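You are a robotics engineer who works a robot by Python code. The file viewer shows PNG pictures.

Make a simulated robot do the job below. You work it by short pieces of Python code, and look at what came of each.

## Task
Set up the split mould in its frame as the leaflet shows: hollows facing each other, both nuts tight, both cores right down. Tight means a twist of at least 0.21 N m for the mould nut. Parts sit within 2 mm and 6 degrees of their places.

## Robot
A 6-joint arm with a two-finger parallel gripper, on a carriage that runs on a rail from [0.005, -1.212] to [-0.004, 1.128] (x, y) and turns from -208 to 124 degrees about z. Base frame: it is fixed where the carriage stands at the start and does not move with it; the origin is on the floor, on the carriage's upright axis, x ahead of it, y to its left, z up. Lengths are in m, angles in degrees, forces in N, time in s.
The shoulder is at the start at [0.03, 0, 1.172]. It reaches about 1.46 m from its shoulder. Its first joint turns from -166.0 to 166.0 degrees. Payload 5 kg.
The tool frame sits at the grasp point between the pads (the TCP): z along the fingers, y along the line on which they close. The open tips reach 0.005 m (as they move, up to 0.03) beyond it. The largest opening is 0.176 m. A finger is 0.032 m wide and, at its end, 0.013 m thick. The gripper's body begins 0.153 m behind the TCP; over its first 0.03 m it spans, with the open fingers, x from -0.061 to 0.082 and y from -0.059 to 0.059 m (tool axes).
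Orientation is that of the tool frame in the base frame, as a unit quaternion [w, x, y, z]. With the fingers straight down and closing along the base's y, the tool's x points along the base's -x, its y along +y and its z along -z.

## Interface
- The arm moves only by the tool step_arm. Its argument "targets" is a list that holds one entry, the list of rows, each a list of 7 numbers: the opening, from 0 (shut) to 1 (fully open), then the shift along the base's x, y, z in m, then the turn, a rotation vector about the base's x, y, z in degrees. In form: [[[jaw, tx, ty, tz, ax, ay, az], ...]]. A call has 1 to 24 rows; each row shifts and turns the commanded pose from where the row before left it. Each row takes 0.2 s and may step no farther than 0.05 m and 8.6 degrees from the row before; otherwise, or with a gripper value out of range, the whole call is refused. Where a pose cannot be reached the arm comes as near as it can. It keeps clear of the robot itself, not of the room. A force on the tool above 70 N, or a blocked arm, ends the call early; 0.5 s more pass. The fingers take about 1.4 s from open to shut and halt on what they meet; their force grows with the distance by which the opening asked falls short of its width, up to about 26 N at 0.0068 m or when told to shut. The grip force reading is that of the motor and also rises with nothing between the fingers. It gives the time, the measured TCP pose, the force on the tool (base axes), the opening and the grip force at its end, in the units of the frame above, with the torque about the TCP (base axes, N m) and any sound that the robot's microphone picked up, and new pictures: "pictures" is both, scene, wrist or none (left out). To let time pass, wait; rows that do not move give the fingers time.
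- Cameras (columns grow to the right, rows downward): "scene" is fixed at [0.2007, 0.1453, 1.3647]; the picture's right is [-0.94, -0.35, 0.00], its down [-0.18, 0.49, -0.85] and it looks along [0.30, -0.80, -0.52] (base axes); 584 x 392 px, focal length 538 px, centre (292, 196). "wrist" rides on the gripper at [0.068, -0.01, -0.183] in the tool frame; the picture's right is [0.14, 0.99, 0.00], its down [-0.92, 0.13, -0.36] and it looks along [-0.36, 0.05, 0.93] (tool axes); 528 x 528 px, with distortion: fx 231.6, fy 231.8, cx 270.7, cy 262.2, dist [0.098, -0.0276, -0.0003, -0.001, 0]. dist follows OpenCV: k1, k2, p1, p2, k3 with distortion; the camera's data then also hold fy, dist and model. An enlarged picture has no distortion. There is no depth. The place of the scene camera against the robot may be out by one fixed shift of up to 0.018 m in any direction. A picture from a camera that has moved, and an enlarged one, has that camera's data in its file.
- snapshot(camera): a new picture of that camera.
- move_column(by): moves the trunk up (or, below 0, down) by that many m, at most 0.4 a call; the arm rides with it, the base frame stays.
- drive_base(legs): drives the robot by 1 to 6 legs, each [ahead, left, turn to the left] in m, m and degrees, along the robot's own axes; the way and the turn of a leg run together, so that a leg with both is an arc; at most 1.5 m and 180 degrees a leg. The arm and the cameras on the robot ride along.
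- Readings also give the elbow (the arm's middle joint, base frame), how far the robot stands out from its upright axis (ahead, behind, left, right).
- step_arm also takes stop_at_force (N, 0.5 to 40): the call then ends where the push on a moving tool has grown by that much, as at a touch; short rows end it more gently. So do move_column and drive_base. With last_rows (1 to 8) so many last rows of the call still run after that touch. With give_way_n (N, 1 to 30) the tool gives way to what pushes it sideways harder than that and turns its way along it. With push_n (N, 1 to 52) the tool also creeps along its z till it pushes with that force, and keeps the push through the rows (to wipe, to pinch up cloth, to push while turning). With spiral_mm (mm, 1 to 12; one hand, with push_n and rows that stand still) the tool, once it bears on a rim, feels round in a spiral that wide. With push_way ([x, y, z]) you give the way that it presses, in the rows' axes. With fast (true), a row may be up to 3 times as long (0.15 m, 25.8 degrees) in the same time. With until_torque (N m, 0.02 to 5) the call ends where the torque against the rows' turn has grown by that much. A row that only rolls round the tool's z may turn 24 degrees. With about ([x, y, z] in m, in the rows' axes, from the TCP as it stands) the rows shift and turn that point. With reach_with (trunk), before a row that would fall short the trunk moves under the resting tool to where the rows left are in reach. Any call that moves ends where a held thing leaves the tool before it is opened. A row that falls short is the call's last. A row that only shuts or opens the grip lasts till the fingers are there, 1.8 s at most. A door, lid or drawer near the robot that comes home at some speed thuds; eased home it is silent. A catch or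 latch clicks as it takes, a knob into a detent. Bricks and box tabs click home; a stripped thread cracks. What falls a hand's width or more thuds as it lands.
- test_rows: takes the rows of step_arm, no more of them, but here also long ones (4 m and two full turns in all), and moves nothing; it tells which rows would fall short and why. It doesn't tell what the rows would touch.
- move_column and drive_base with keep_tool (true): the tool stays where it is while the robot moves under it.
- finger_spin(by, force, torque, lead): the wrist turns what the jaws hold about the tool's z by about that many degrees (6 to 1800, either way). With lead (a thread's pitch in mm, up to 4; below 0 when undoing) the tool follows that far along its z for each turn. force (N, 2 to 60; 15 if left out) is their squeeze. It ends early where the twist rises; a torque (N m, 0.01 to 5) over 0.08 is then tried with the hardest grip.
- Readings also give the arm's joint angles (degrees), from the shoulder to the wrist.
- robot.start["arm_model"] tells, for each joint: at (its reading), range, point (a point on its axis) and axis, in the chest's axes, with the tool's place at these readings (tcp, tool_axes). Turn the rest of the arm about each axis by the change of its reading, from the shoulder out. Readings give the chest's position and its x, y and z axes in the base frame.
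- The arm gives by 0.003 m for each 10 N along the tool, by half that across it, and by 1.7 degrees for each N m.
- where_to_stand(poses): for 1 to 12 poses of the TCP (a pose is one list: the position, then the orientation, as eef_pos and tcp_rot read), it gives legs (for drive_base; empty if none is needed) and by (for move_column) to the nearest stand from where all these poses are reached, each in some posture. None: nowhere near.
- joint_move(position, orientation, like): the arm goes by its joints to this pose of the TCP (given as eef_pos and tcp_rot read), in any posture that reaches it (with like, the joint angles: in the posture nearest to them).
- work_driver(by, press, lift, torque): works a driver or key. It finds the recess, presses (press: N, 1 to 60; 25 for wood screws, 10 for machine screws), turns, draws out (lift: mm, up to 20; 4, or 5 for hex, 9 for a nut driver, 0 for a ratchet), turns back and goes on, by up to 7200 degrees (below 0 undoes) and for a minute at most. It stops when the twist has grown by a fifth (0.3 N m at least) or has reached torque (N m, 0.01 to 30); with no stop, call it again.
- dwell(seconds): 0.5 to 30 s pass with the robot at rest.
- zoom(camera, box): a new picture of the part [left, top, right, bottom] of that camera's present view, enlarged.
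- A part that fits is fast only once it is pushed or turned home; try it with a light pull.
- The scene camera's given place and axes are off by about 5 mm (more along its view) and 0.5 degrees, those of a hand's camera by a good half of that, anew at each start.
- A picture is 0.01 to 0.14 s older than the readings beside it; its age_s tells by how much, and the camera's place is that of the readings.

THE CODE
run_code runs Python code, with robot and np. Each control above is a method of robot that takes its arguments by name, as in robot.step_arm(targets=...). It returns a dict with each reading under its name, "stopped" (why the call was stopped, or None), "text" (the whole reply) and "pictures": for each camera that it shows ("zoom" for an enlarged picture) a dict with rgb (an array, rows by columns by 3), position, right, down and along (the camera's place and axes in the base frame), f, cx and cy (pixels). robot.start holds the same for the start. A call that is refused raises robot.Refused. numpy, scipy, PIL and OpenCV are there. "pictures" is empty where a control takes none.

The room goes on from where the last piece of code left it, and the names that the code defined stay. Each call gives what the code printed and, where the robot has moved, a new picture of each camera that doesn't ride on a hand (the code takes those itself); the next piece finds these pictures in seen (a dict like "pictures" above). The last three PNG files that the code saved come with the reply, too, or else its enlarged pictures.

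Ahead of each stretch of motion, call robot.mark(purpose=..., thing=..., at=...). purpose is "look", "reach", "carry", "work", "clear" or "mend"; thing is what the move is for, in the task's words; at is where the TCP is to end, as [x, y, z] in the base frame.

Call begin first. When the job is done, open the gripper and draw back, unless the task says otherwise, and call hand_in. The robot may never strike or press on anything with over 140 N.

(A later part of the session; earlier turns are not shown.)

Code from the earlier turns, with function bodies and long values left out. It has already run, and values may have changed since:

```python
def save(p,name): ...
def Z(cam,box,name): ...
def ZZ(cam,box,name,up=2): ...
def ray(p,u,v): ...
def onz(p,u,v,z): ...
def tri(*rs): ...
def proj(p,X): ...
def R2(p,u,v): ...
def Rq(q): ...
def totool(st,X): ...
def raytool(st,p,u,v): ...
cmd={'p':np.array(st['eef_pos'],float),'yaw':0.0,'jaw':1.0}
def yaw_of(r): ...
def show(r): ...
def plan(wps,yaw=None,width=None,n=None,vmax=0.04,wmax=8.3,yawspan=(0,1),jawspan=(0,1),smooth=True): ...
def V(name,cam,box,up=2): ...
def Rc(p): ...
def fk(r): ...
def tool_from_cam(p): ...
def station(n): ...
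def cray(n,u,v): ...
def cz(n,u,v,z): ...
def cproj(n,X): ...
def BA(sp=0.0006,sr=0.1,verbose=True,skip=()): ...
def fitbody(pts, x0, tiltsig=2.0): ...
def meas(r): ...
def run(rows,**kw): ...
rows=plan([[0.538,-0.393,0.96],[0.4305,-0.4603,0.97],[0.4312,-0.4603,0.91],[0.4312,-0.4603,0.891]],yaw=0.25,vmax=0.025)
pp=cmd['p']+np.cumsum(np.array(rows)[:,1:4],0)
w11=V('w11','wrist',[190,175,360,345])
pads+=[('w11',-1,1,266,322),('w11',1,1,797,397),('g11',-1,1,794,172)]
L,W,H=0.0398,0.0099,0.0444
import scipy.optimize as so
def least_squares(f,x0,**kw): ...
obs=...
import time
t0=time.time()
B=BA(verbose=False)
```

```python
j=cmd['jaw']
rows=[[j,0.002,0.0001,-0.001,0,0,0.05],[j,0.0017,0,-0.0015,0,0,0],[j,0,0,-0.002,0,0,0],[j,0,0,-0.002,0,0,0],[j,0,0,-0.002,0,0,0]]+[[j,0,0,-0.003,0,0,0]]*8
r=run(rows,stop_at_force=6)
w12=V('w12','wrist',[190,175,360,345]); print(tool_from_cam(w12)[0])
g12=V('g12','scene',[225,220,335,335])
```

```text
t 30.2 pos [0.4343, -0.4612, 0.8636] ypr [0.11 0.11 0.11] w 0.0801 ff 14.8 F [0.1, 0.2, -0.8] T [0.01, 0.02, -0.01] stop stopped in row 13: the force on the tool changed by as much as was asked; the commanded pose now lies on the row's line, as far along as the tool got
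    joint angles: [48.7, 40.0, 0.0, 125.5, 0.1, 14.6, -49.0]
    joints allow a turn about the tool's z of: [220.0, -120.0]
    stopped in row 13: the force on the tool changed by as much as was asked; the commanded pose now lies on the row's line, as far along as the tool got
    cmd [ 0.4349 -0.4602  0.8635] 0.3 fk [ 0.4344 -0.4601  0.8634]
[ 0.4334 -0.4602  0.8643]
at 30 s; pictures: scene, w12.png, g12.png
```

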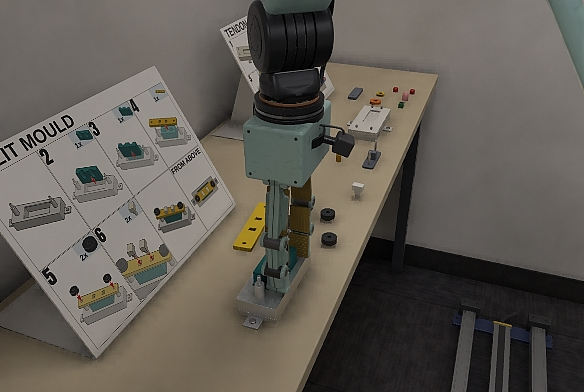

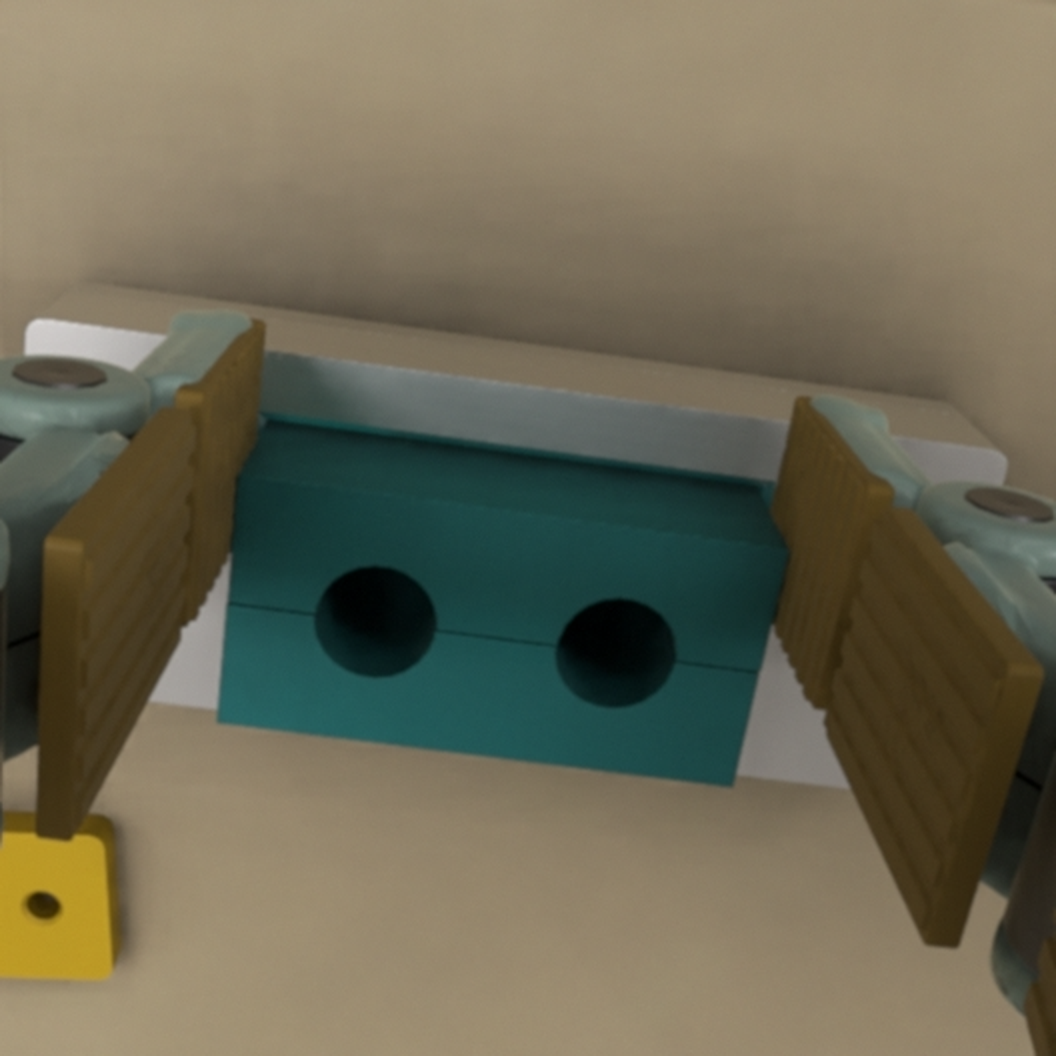

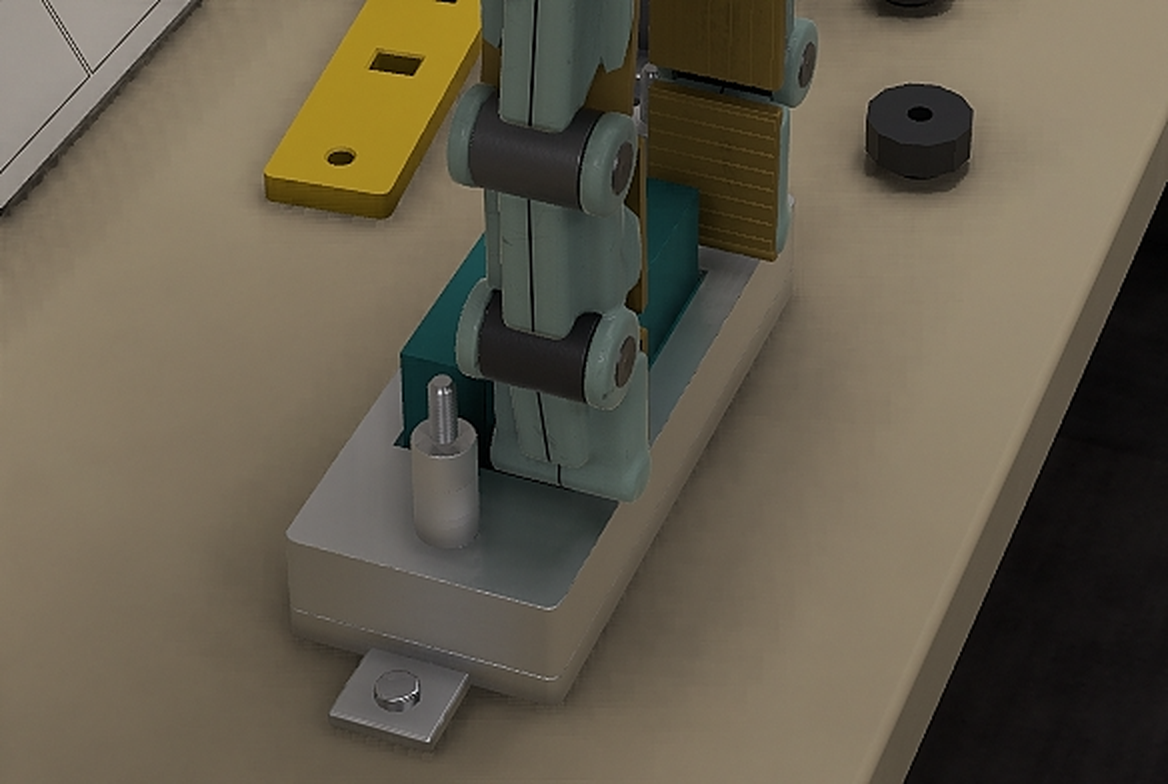

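```python
obs+=[('H1 +x-y','w12',217,722),('H1 +x+y','w12',733,786),('bar hole +y','w12',43,905)]
robot.mark(purpose='clear',thing='second mould half',at=[0.4349,-0.4602,0.903])
j=0.087/0.176
r=run([[j,0,0,0,0,0,0],[j,0,0,0.008,0,0,0],[j,0,0,0.014,0,0,0],[j,0,0,0.018,0,0,0]])
robot.mark(purpose='reach',thing='yellow bar',at=[0.555,-0.5995,0.8305])
rr=plan([[0.437,-0.463,0.935],[0.5555,-0.5993,0.935],[0.5555,-0.5993,0.868]],yaw=96.15,width=0.05,yawspan=(0.03,0.92),wmax=8.5)
pp=cmd['p']+np.cumsum(np.array(rr)[:,1:4],0); print(np.c_[pp,cmd['yaw']+np.cumsum(np.array(rr)[:,6])])
r=run(rr)
w13=V('w13','wrist',[185,150,365,330]); print(tool_from_cam(w13)[0])
g13=V('g13','scene',[215,170,325,260])
w13b=V('w13b','wrist',[300,60,500,260])
```

```text
t 31.9 pos [0.434, -0.4598, 0.9038] ypr [0.11 0.   0.  ] w 0.0871 ff 0.0 F [-0.2, 1.1, 0.2] T [-0.01, 0.03, 0.01] stop None
    joint angles: [48.7, 36.3, 0.0, 125.2, 0.1, 18.5, -49.0]
    joints allow a turn about the tool's z of: [220.0, -120.0]
    cmd [ 0.4349 -0.4602  0.9035] 0.3 fk [ 0.4345 -0.46    0.904 ]
[[ 0.4357 -0.4612  0.9151  5.3535]
 [ 0.4416 -0.4682  0.9267 13.6378]
 [ 0.4532 -0.4816  0.9315 21.9222]
 [ 0.4667 -0.4972  0.9337 30.2065]
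 [ 0.4815 -0.5142  0.9347 38.4909]
 [ 0.497  -0.532   0.935  46.7752]
 [ 0.5126 -0.55    0.9343 55.0596]
 [ 0.528  -0.5676  0.9318 63.3439]
 [ 0.5422 -0.584   0.9258 71.6283]
 [ 0.5524 -0.5958  0.9127 79.9127]
 [ 0.5555 -0.5993  0.8951 88.197 ]
 [ 0.5555 -0.5993  0.8797 96.15  ]
 [ 0.5555 -0.5993  0.868  96.15  ]]
t 35.0 pos [0.5547, -0.5993, 0.8692] ypr [96.32 -0.15 -0.17] w 0.0501 ff 0.0 F [0.1, 0.3, -0.7] T [-0.04, 0.0, -0.05] stop None
    joint angles: [48.9, 47.6, 0.0, 100.4, 0.3, 32.1, -145.4]
    joints allow a turn about the tool's z of: [310.0, -20.0]
    cmd [ 0.5555 -0.5993  0.868 ] 96.15 fk [ 0.5544 -0.5997  0.8686]
[ 0.5548 -0.6017  0.8687]
at 35 s; pictures: scene, w13.png, g13.png, w13b.png
```

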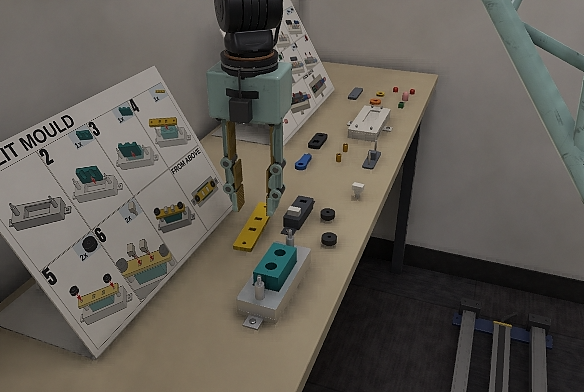

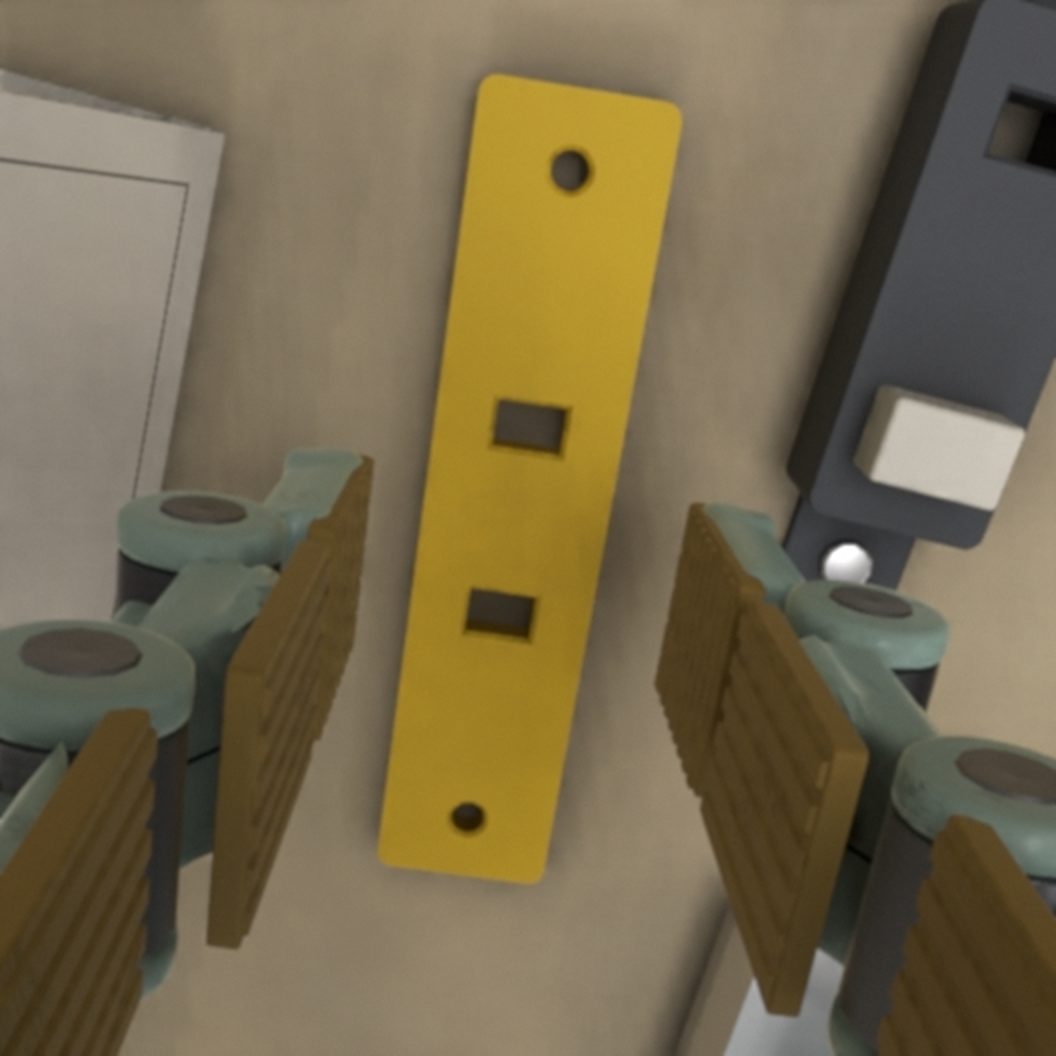

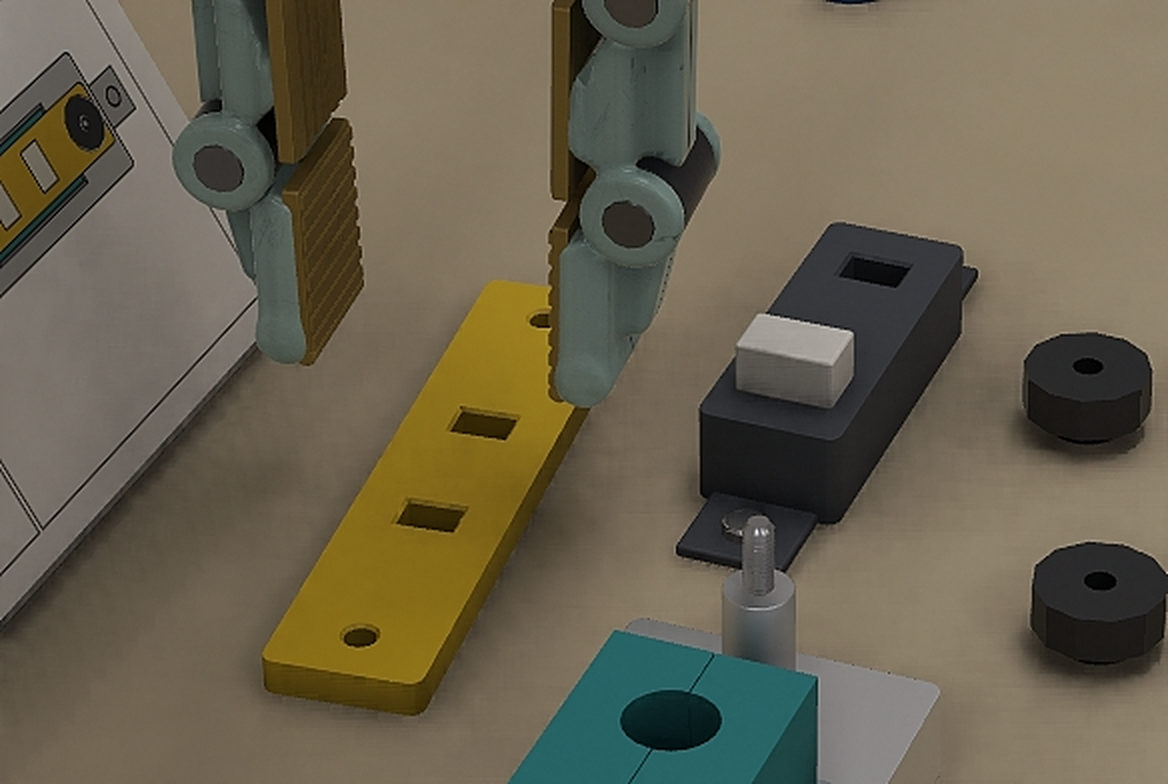

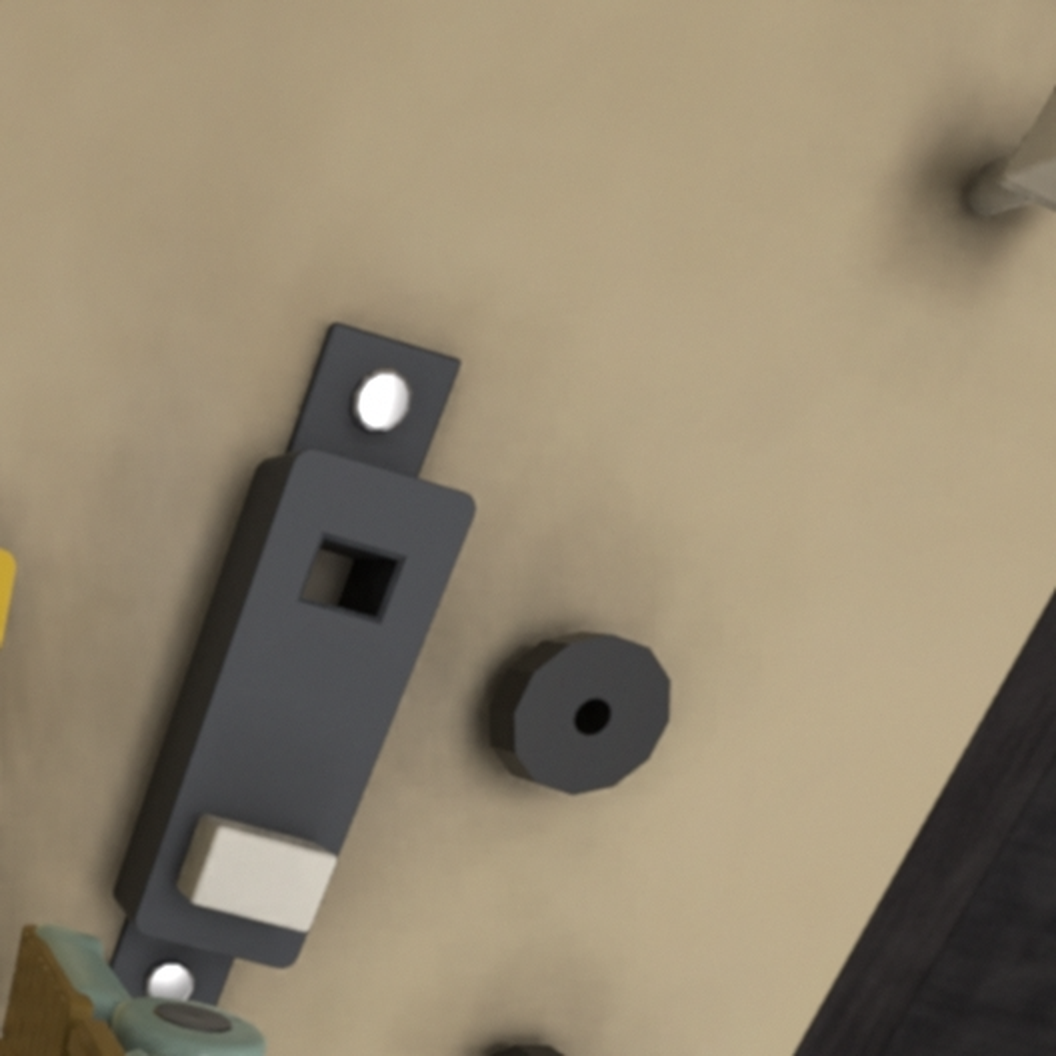

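```python
obs+=[('bar hole -y','w13',572,171),('bar hole +y','w13',468,817),('bar hole +y','g13',360,635),('nut2 hole','w13b',592,716),('holder screw','w13',847,564),
('core1 +x+y','w13',871,481),('core1 -x+y','w13',994,509),('core1 -x-y','w13',1026,430),('core1 +x-y','w13',899,396),
('slotS a','w13',493,396),('slotS b','w13',573,404),('slotS c','w13',565,459),('slotS d','w13',488,449),('slotS a','g13',462,406),('slotS b','g13',521,413),('slotS c','g13',507,441),('slotS d','g13',446,432)]
pads+=[('w13',-1,1,374,459),('w13',1,1,691,503),('w13',1,-1,654,685),('g13',-1,-1,312,364),('g13',-1,1,364,287),('g13',1,-1,549,400)]
B=BA(verbose=False)
for k in B['X']:
    if k[:3] in('bar','slo','nut','cor','stu','pos'): print(k,B['X'][k])
a,b=B['X']['bar hole +y'],B['X']['bar hole -y']; bc=(a+b)/2; d=a-b; by=np.degrees(np.arctan2(-d[0],d[1])); print(bc,by,np.linalg.norm(d))
top=cz('g13',340,673,bc[2]); 
for dz in (0.007,0.008,0.009): print(dz,cproj('g13',top-[0,0,dz]))
```

```text
cost 118.1 rms 0.62 mount [ 0.64 -2.22 -0.08] [ 0.12 -0.13 -0.27] scene [-2.45  3.17 -5.57] [-0.45 -0.08  0.55]
30.2 [ 0.4344 -0.4606  0.8641] [ 0.33 -0.15  0.3 ] [-0.01 -0.02 -0.01] w 0.0801 tip 0.029
35.0 [ 0.5546 -0.6     0.8688] [ 0.01  0.27 -0.02] [-0.01  0.01  0.  ] w 0.0501 tip 0.0303
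  big ('core1 -x+y', 'wb', 639, 657) [-1.3 -2.6]
bar hole +y [ 0.5484 -0.5377  0.8064]
bar hole -y [ 0.5612 -0.6608  0.8069]
core1 +x+y [ 0.5029 -0.6279  0.8327]
core1 +x-y [ 0.5033 -0.6418  0.8327]
core1 -x+y [ 0.4815 -0.6281  0.8326]
core1 -x-y [ 0.4818 -0.6418  0.833 ]
core2 +x+y [ 0.4181 -0.7636  0.8295]
core2 +x-y [ 0.4166 -0.7769  0.8298]
core2 -x+y [ 0.3962 -0.761   0.8298]
core2 -x-y [ 0.3952 -0.7747  0.8299]
nut1 hole [ 0.413  -0.5993  0.8138]
nut2 hole [ 0.4397 -0.6748  0.814 ]
post far top [ 0.4572 -0.5224  0.8514]
post near top [ 0.4567 -0.3984  0.8511]
slotS a [ 0.5644 -0.621   0.8073]
slotS b [ 0.5507 -0.6231  0.8074]
slotS c [ 0.5494 -0.613   0.8067]
slotS d [ 0.5632 -0.6113  0.8068]
stud far tip [ 0.457  -0.5223  0.8664]
stud near(+y) tip [ 0.4568 -0.3985  0.8655]
[ 0.5548 -0.5992  0.8067] 5.936915385718105 0.12374648373562817
0.007 [[341.6242 701.4978]]
0.008 [[341.8552 705.551 ]]
0.009 [[342.086  709.5998]]
at 35 s; pictures: none, as the robot has not moved
```

```python
rows=plan([[bc[0]+0.0007,bc[1]+0.0003,0.8300]],yaw=90+by,width=0.040,vmax=0.006,jawspan=(0,0.6))
r=run(rows,stop_at_force=6)
if not r['stopped']:
    w14=V('w14','wrist',[185,150,365,330])
    r=run([[0,0,0,0,0,0,0]])
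w15=V('w15','wrist',[185,150,365,330]); print(tool_from_cam(w15)[0])
g15=V('g15','scene',[215,170,325,260])
```

```text
t 37.0 pos [0.5551, -0.5995, 0.8297] ypr [95.75 -0.24 -0.09] w 0.0391 ff 0.0 F [0.2, -0.1, 0.5] T [0.04, 0.03, 0.0] stop None
    joint angles: [48.9, 50.3, 0.0, 100.4, 0.3, 29.5, -144.9]
    joints allow a turn about the tool's z of: [310.0, -20.0]
    cmd [ 0.5555 -0.5989  0.83  ] 95.94 fk [ 0.5544 -0.5998  0.831 ]
t 37.8 pos [0.5552, -0.5995, 0.8302] ypr [95.84  0.09 -0.08] w 0.034 ff 25.6 F [-0.5, 0.5, 0.5] T [-0.04, -0.01, 0.07] stop None
    mean force: [0.08, -0.13, 0.25]
    joint angles: [48.8, 50.2, 0.0, 100.9, 0.0, 28.7, -144.5]
    joints allow a turn about the tool's z of: [310.0, -20.0]
    cmd [ 0.5555 -0.5989  0.83  ] 95.94 fk [ 0.554  -0.5986  0.8301]
[ 0.5558 -0.5998  0.8315]
at 38 s; pictures: scene, w14.png, w15.png, g15.png
```

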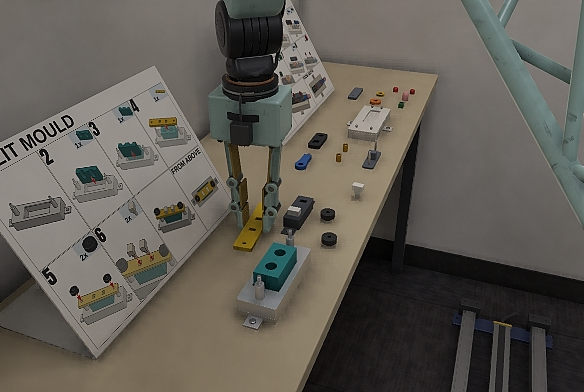

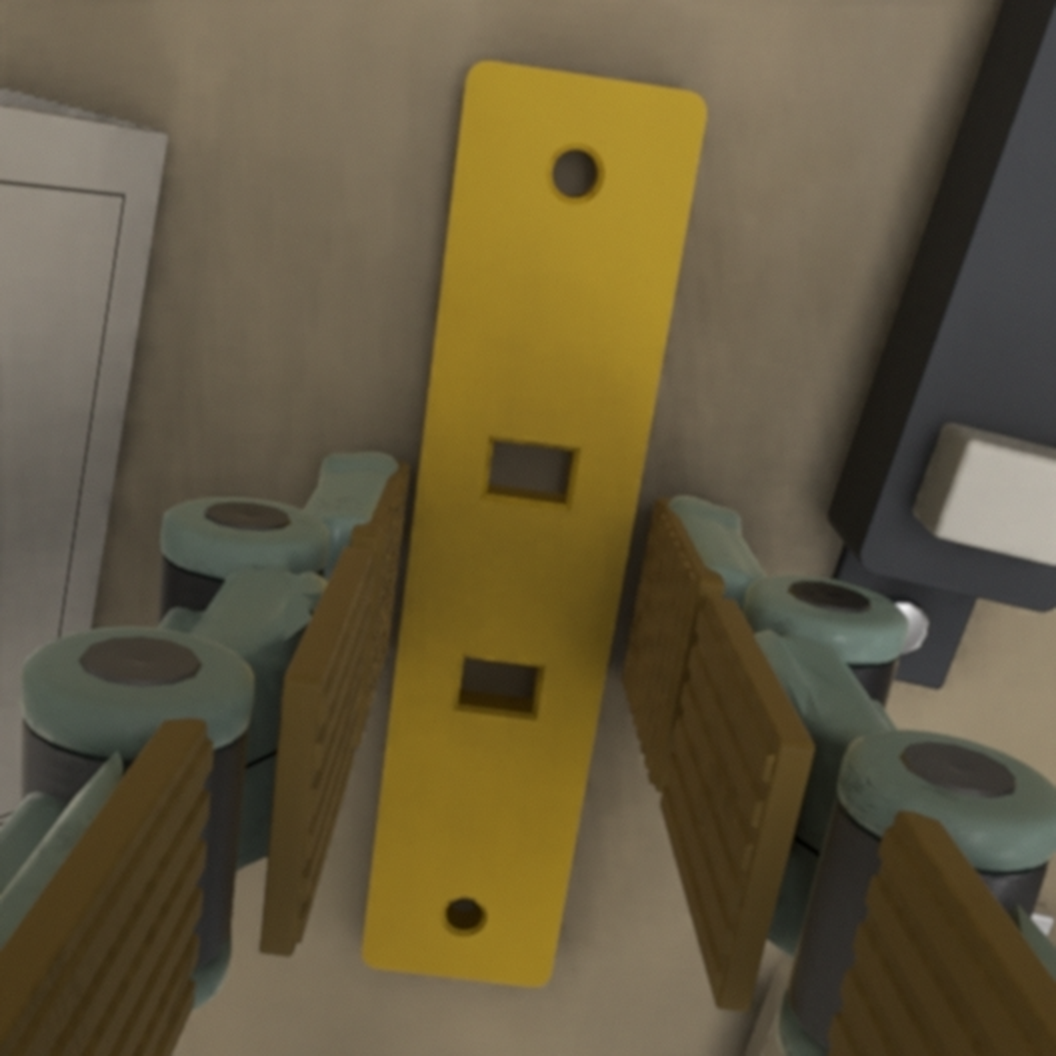

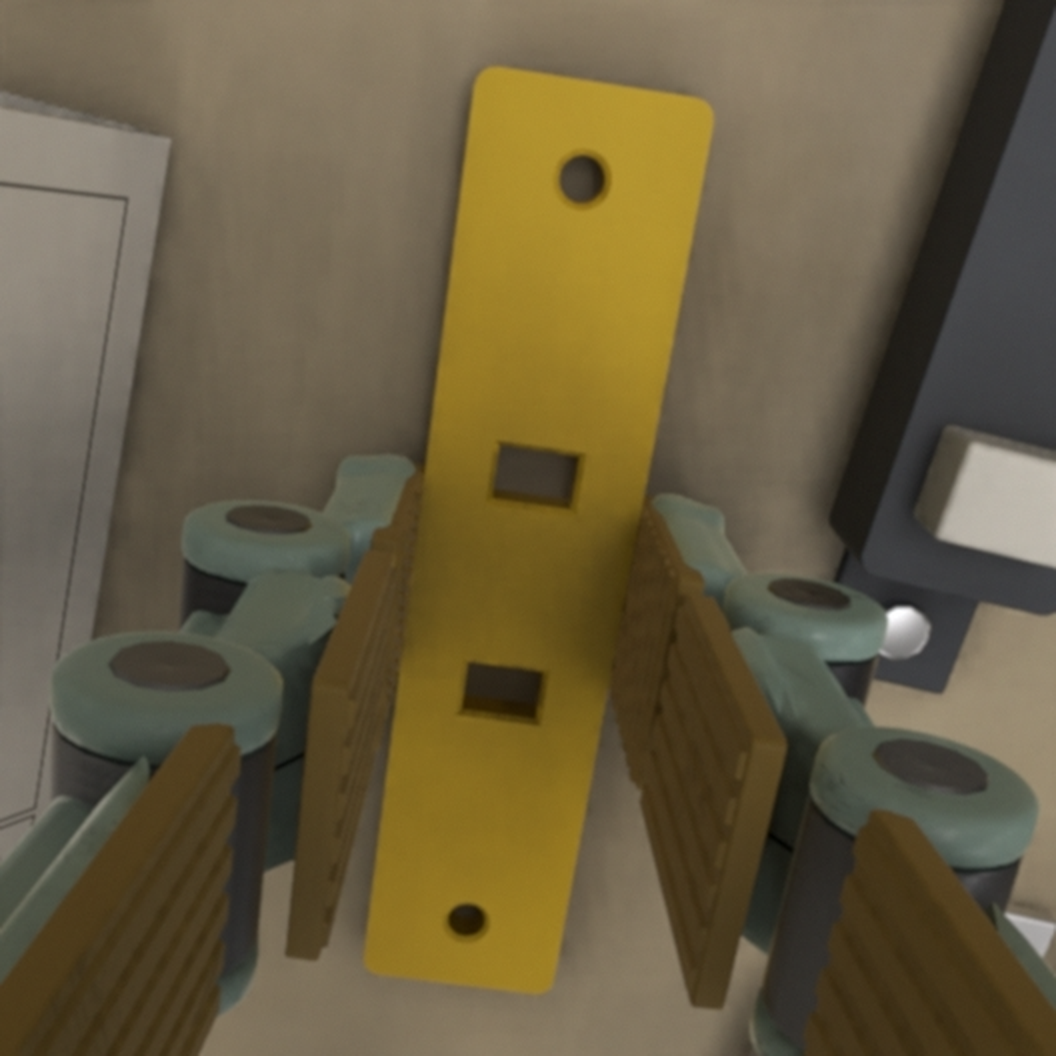

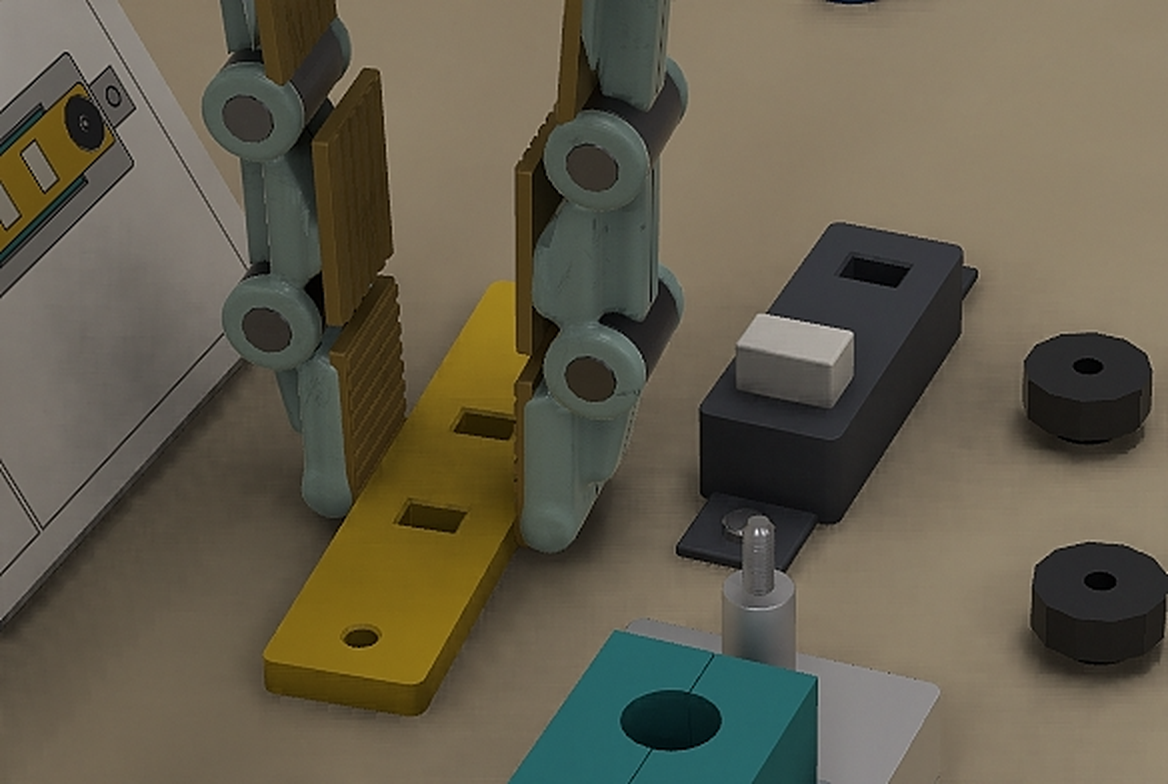

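```python
robot.mark(purpose='carry',thing='yellow bar',at=[0.457,-0.4604,0.883])
rows=plan([[0.554,-0.597,0.925],[0.4575,-0.4601,0.945],[0.4575,-0.4601,0.9028]],yaw=90.3,vmax=0.03)
pp=cmd['p']+np.cumsum(np.array(rows)[:,1:4],0); print(pp+[0,0,-0.0315])
r=run(rows)
w16=V('w16','wrist',[185,150,365,330]); print(tool_from_cam(w16)[0])
w16b=V('w16b','wrist',[240,140,328,228])
g16=V('g16','scene',[230,215,320,305])
```

```text
[[ 0.5553 -0.5986  0.8124]
 [ 0.555  -0.5983  0.8309]
 [ 0.5535 -0.5962  0.8531]
 [ 0.5476 -0.5878  0.8755]
 [ 0.535  -0.5701  0.8909]
 [ 0.5197 -0.5484  0.8995]
 [ 0.5039 -0.5259  0.9039]
 [ 0.4884 -0.5039  0.9063]
 [ 0.4739 -0.4834  0.9065]
 [ 0.4616 -0.4659  0.9013]
 [ 0.4575 -0.4601  0.8852]
 [ 0.4575 -0.4601  0.8713]]
t 40.6 pos [0.4553, -0.4611, 0.9029] ypr [90.16 -0.08  0.08] w 0.034 ff 25.4 F [0.1, -0.4, -1.1] T [0.03, 0.02, 0.0] stop None
    joint angles: [47.2, 37.1, 0.0, 123.2, 0.1, 19.9, -137.7]
    joints allow a turn about the tool's z of: [310.0, -30.0]
    cmd [ 0.4575 -0.4601  0.9028] 90.3 fk [ 0.4563 -0.4602  0.9022]
[ 0.4553 -0.4619  0.9032]
at 41 s; pictures: scene, w16.png, w16b.png, g16.png
```

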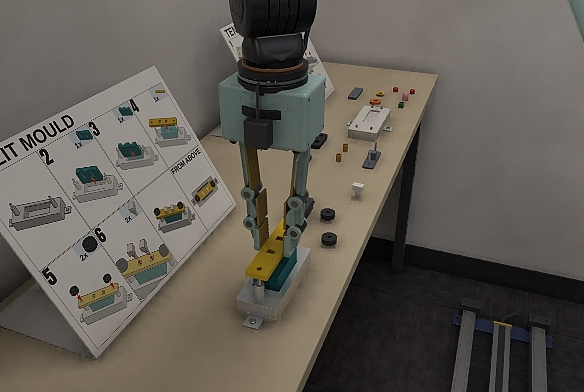

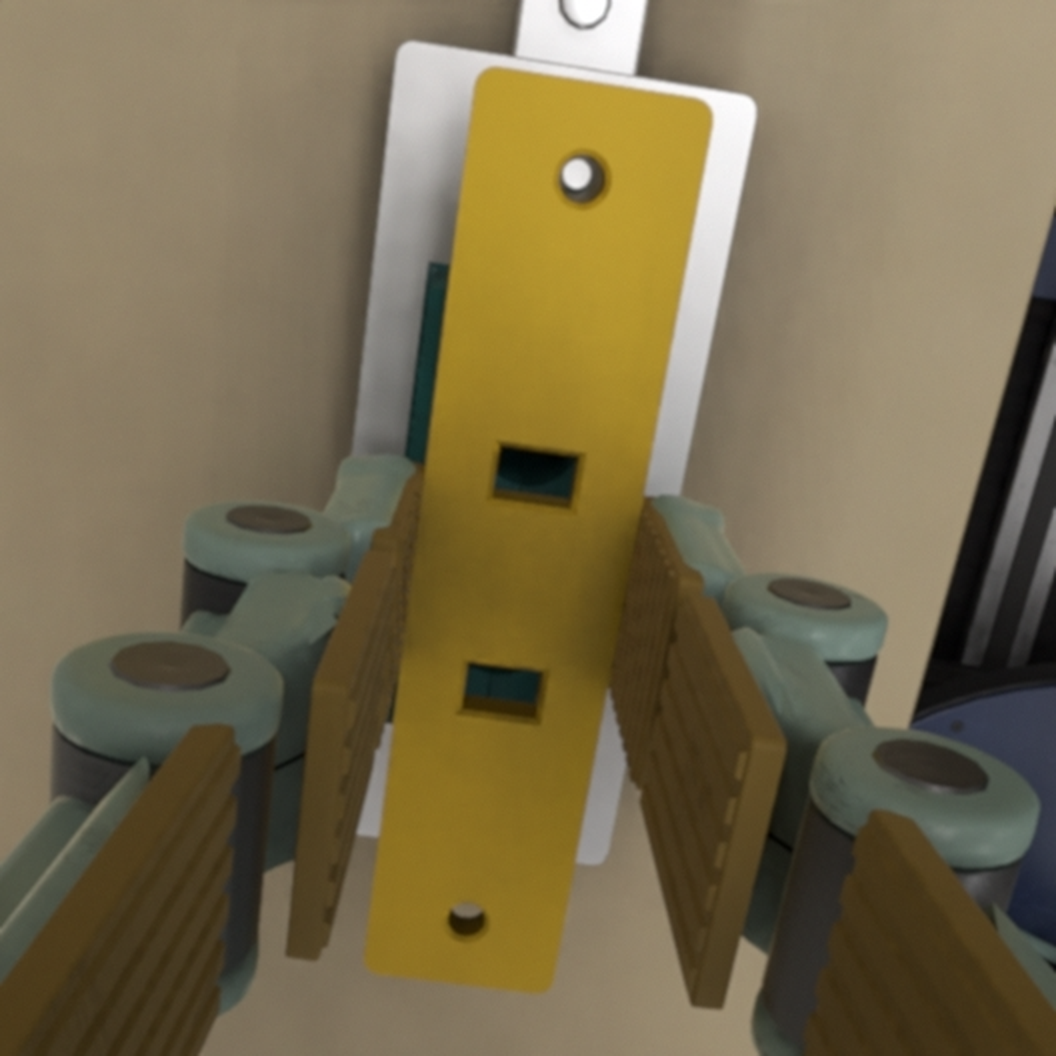

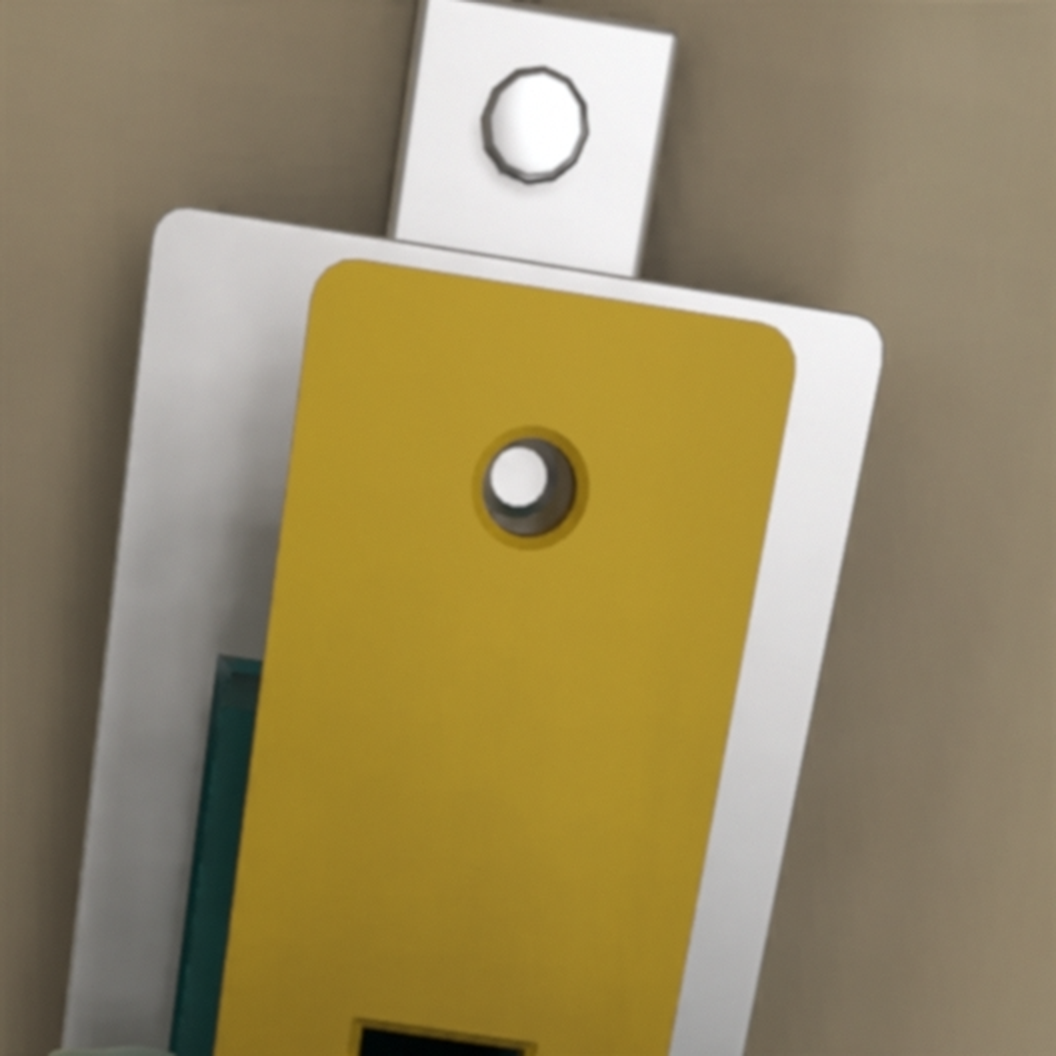

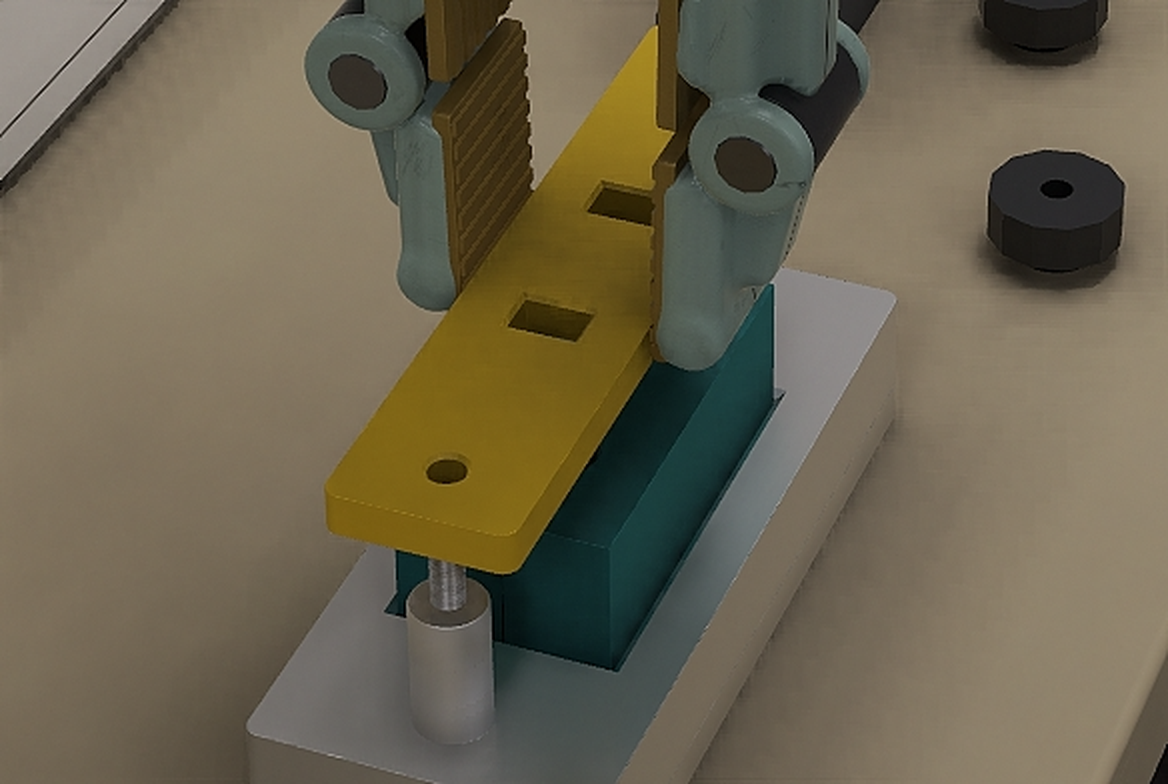

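```python
obs+=[('stud far tip','w16b',518,476),('pocket +x-y','w16b',218,654),('screw far','w16b',535,125),('screw far','wa',75,367),('screw far','w6a',594,10)]
B=BA(verbose=False)
hn,e=tri(cray('w16',467,921),cray('g16',448,468)); print('near hole',hn,e)
hf=cz('w16b',530,487,hn[2]); print('far hole',hf, np.linalg.norm(hn-hf))
for k in ('stud far tip','post far top','stud near(+y) tip','post near top'): print(k,B['X'][k])
print('near post in g16',cz('g16',448,603,0.8512))
print(cz('w16b',530,487,0.879),cz('w16',467,921,0.879),cz('g16',448,468,0.879))
```

```text
cost 123.5 rms 0.62 mount [ 0.59 -2.21 -0.02] [ 0.12 -0.12 -0.27] scene [-2.44  3.28 -5.46] [-0.45 -0.07  0.55]
37.8 [ 0.555  -0.5993  0.8306] [0. 0. 0.] [0. 0. 0.] w 0.034 tip 0.029
40.6 [ 0.4563 -0.4606  0.9028] [0.65 0.51 0.03] [ 0.04 -0.03  0.02] w 0.034 tip 0.029
  big ('core1 -x+y', 'wb', 639, 657) [-1.3 -2.6]
near hole [ 0.4559 -0.3986  0.8792] [np.float64(5.01721993113424e-06), np.float64(5.017219931187733e-06)]
far hole [ 0.4567 -0.5221  0.8792] 0.12353996946581028
stud far tip [ 0.457  -0.5223  0.8663]
post far top [ 0.4571 -0.5225  0.8512]
stud near(+y) tip [ 0.4568 -0.3986  0.8654]
post near top [ 0.4566 -0.3984  0.8509]
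near post in g16 [ 0.4565 -0.3979  0.8512]
[ 0.4567 -0.5221  0.879 ] [ 0.4559 -0.3984  0.879 ] [ 0.456  -0.3989  0.879 ]
at 41 s; pictures: none, as the robot has not moved
```

```python
rows=[[0,0.0005,-0.0001,-0.002,0,0,-0.12],[0,0,0,-0.002,0,0,0],[0,0,0,-0.0015,0,0,0],[0,0,0,-0.0015,0,0,0],[0,0,0,-0.002,0,0,0]]+[[0,0,0,-0.003,0,0,0]]*5
r=run(rows,stop_at_force=6)
w17=V('w17','wrist',[185,150,365,330]); print(tool_from_cam(w17)[0])
g17=V('g17','scene',[230,215,320,305])
```

```text
t 43.3 pos [0.4574, -0.4607, 0.8844] ypr [90.24  0.16  0.  ] w 0.034 ff 25.6 F [-0.1, 0.7, 0.8] T [-0.04, -0.04, 0.0] stop stopped in row 10: the force on the tool changed by as much as was asked; the commanded pose now lies on the row's line, as far along as the tool got
    joint angles: [47.1, 38.7, 0.0, 123.5, -0.1, 17.7, -137.4]
    joints allow a turn about the tool's z of: [310.0, -30.0]
    stopped in row 10: the force on the tool changed by as much as was asked; the commanded pose now lies on the row's line, as far along as the tool got
    cmd [ 0.458  -0.4602  0.884 ] 90.18 fk [ 0.4574 -0.4603  0.8836]
[ 0.4566 -0.4623  0.8847]
at 43 s; pictures: scene, w17.png, g17.png
```

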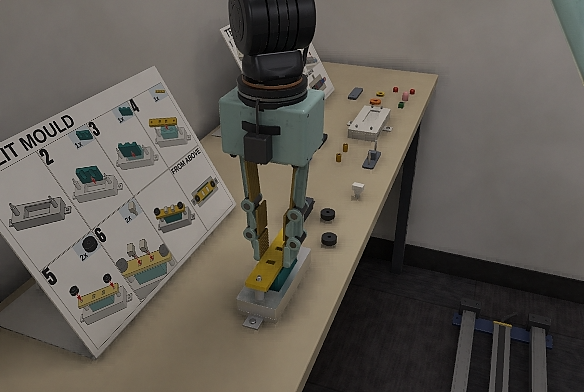

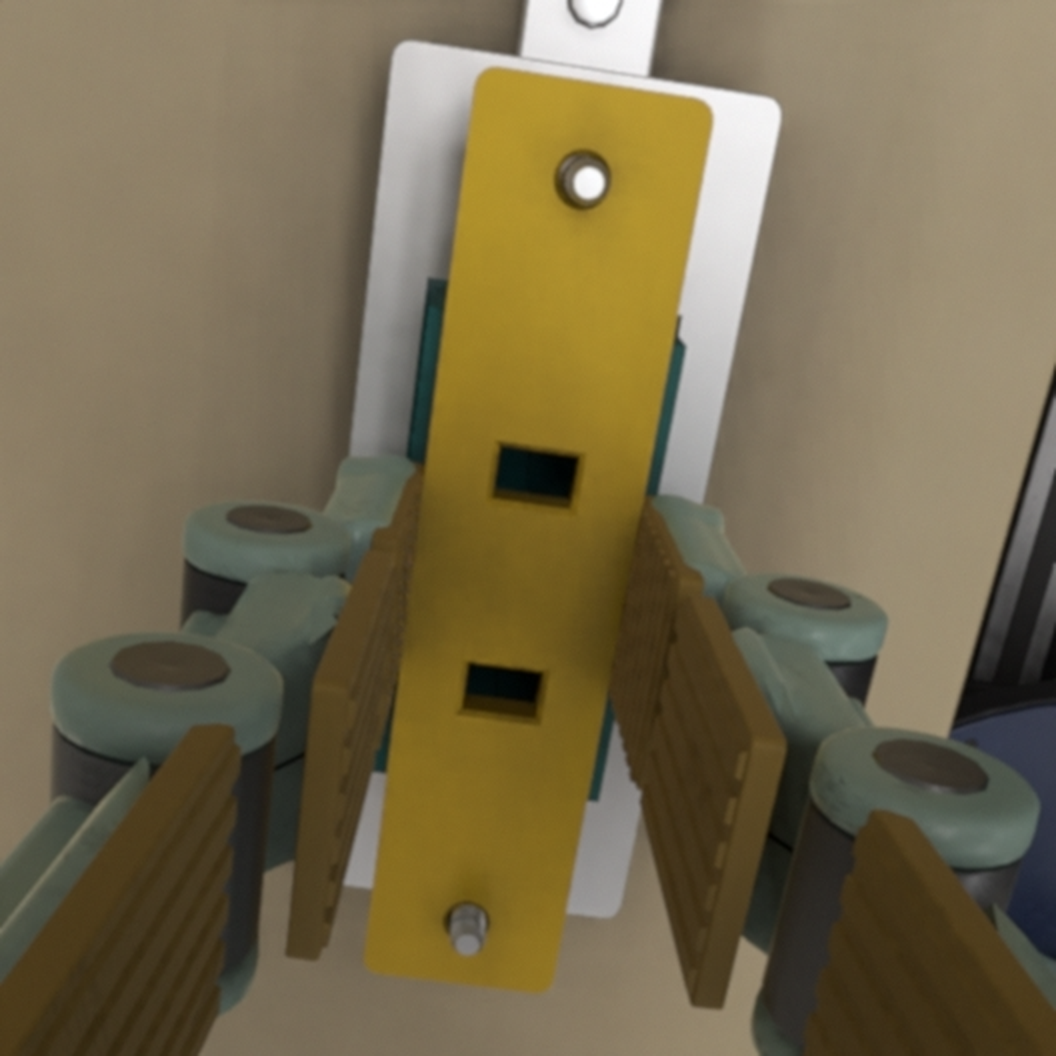

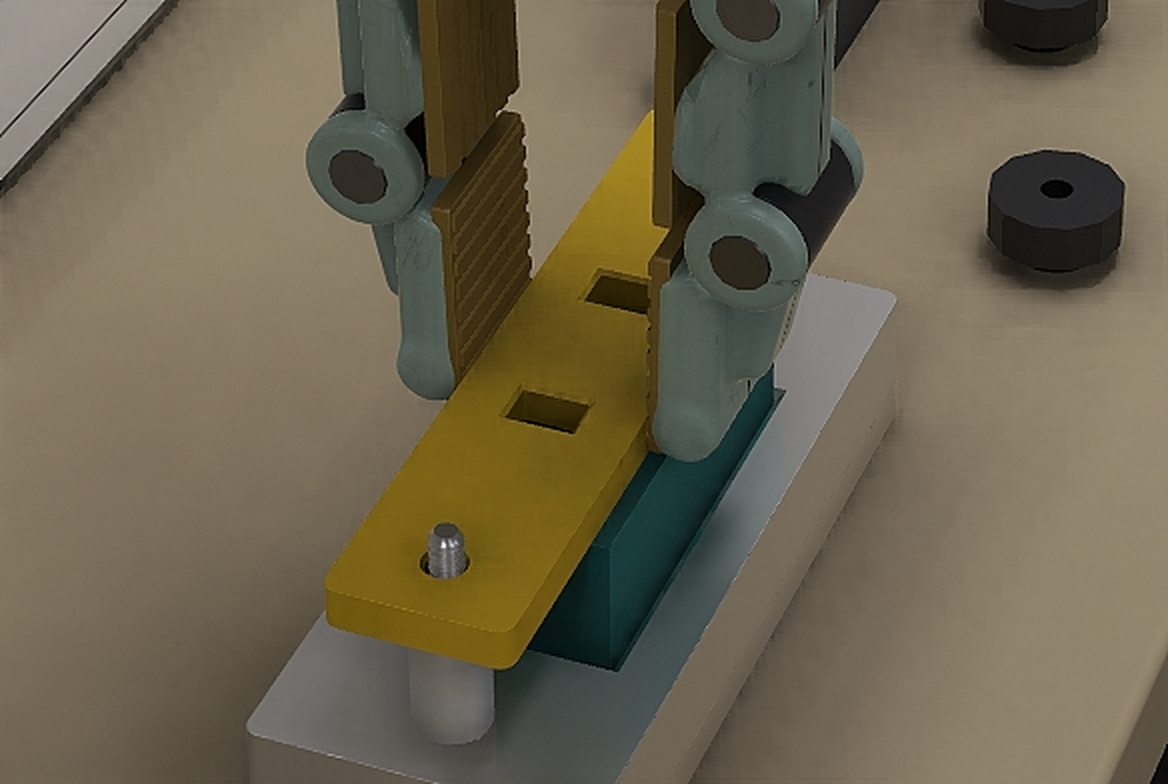

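```python
obs+=[('stud far tip','w17',589,183),('stud near(+y) tip','w17',467,942),('pocket +x-y','w17',428,278),('pocket -x-y','w17',681,316),('stud near(+y) tip','g17',445,530)]
w17n=V('w17n','wrist',[300,60,400,160])
B=BA(verbose=False)
print(tri(cray('w17',493,440),cray('g17',597,268)),tri(cray('w17',457,715),cray('g17',499,419)),tri(cray('w17',540,724),cray('g17',575,435)),tri(cray('w17',598,801),cray('g17',610,548)))
robot.mark(purpose='clear',thing='yellow bar',at=[0.458,-0.4602,0.91])
j=0.044/0.176
r=run([[j,0,0,0,0,0,0],[j,0,0,0.010,0,0,0],[j,0,0,0.016,0,0,0]])
robot.mark(purpose='reach',thing='first mould nut',at=[0.413,-0.5993,0.8333])
rr=plan([[0.452,-0.478,0.93],[0.4135,-0.599,0.925],[0.4135,-0.599,0.865]],width=0.044,vmax=0.035)
pp=cmd['p']+np.cumsum(np.array(rr)[:,1:4],0); print(pp-[0,0,0.03])
r=run(rr)
w18=V('w18','wrist',[230,195,320,285]); print(tool_from_cam(w18)[0])
w18b=V('w18b','wrist',[210,30,370,190])
g18=V('g18','scene',[230,215,320,305])
```

```text
cost 125.9 rms 0.62 mount [ 0.61 -2.24 -0.03] [ 0.11 -0.12 -0.27] scene [-2.64  3.21 -5.47] [-0.44 -0.09  0.55]
40.6 [ 0.4563 -0.4606  0.9028] [0.65 0.49 0.04] [ 0.04 -0.03  0.02] w 0.034 tip 0.029
43.3 [ 0.4572 -0.461   0.8841] [ 0.08  0.1  -0.1 ] [-0.01  0.   -0.01] w 0.034 tip 0.029
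  big ('core1 -x+y', 'wb', 639, 657) [-1.3 -2.6]
(array([ 0.4647, -0.4834,  0.8593]), [np.float64(3.627946663173744e-05), np.float64(3.627946663165314e-05)]) (array([ 0.4639, -0.4371,  0.859 ]), [np.float64(4.84543955764337e-05), np.float64(4.8454395576515196e-05)]) (array([ 0.4501, -0.4376,  0.8591]), [np.float64(4.1950910235646354e-05), np.float64(4.195091023552533e-05)]) (array([ 0.4369, -0.421 ,  0.851 ]), [np.float64(4.5619293301818466e-05), np.float64(4.5619293301848085e-05)])
t 44.6 pos [0.4569, -0.4607, 0.9086] ypr [90.24  0.16  0.  ] w 0.0438 ff 0.1 F [0.1, 0.5, -0.7] T [0.01, -0.01, 0.01] stop None
    joint angles: [47.2, 36.4, 0.0, 123.2, -0.1, 20.3, -137.4]
    joints allow a turn about the tool's z of: [310.0, -30.0]
    cmd [ 0.458  -0.4602  0.91  ] 90.18 fk [ 0.4569 -0.4612  0.9098]
[[ 0.4534 -0.4739  0.8927]
 [ 0.445  -0.5     0.8976]
 [ 0.435  -0.5316  0.8978]
 [ 0.4245 -0.5646  0.8946]
 [ 0.4155 -0.5926  0.881 ]
 [ 0.4135 -0.599   0.8544]
 [ 0.4135 -0.599   0.835 ]]
t 46.4 pos [0.4128, -0.5983, 0.8646] ypr [90.4  -0.08 -0.08] w 0.0438 ff 0.1 F [1.4, 0.8, 0.2] T [-0.03, 0.01, -0.01] stop None
    joint angles: [57.4, 43.7, 0.0, 112.7, 0.1, 23.7, -147.9]
    joints allow a turn about the tool's z of: [320.0, -20.0]
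    cmd [ 0.4135 -0.599   0.865 ] 90.18 fk [ 0.4125 -0.5977  0.8645]
[ 0.4116 -0.5988  0.8669]
at 46 s; pictures: scene, w18.png, w18b.png, g18.png
```

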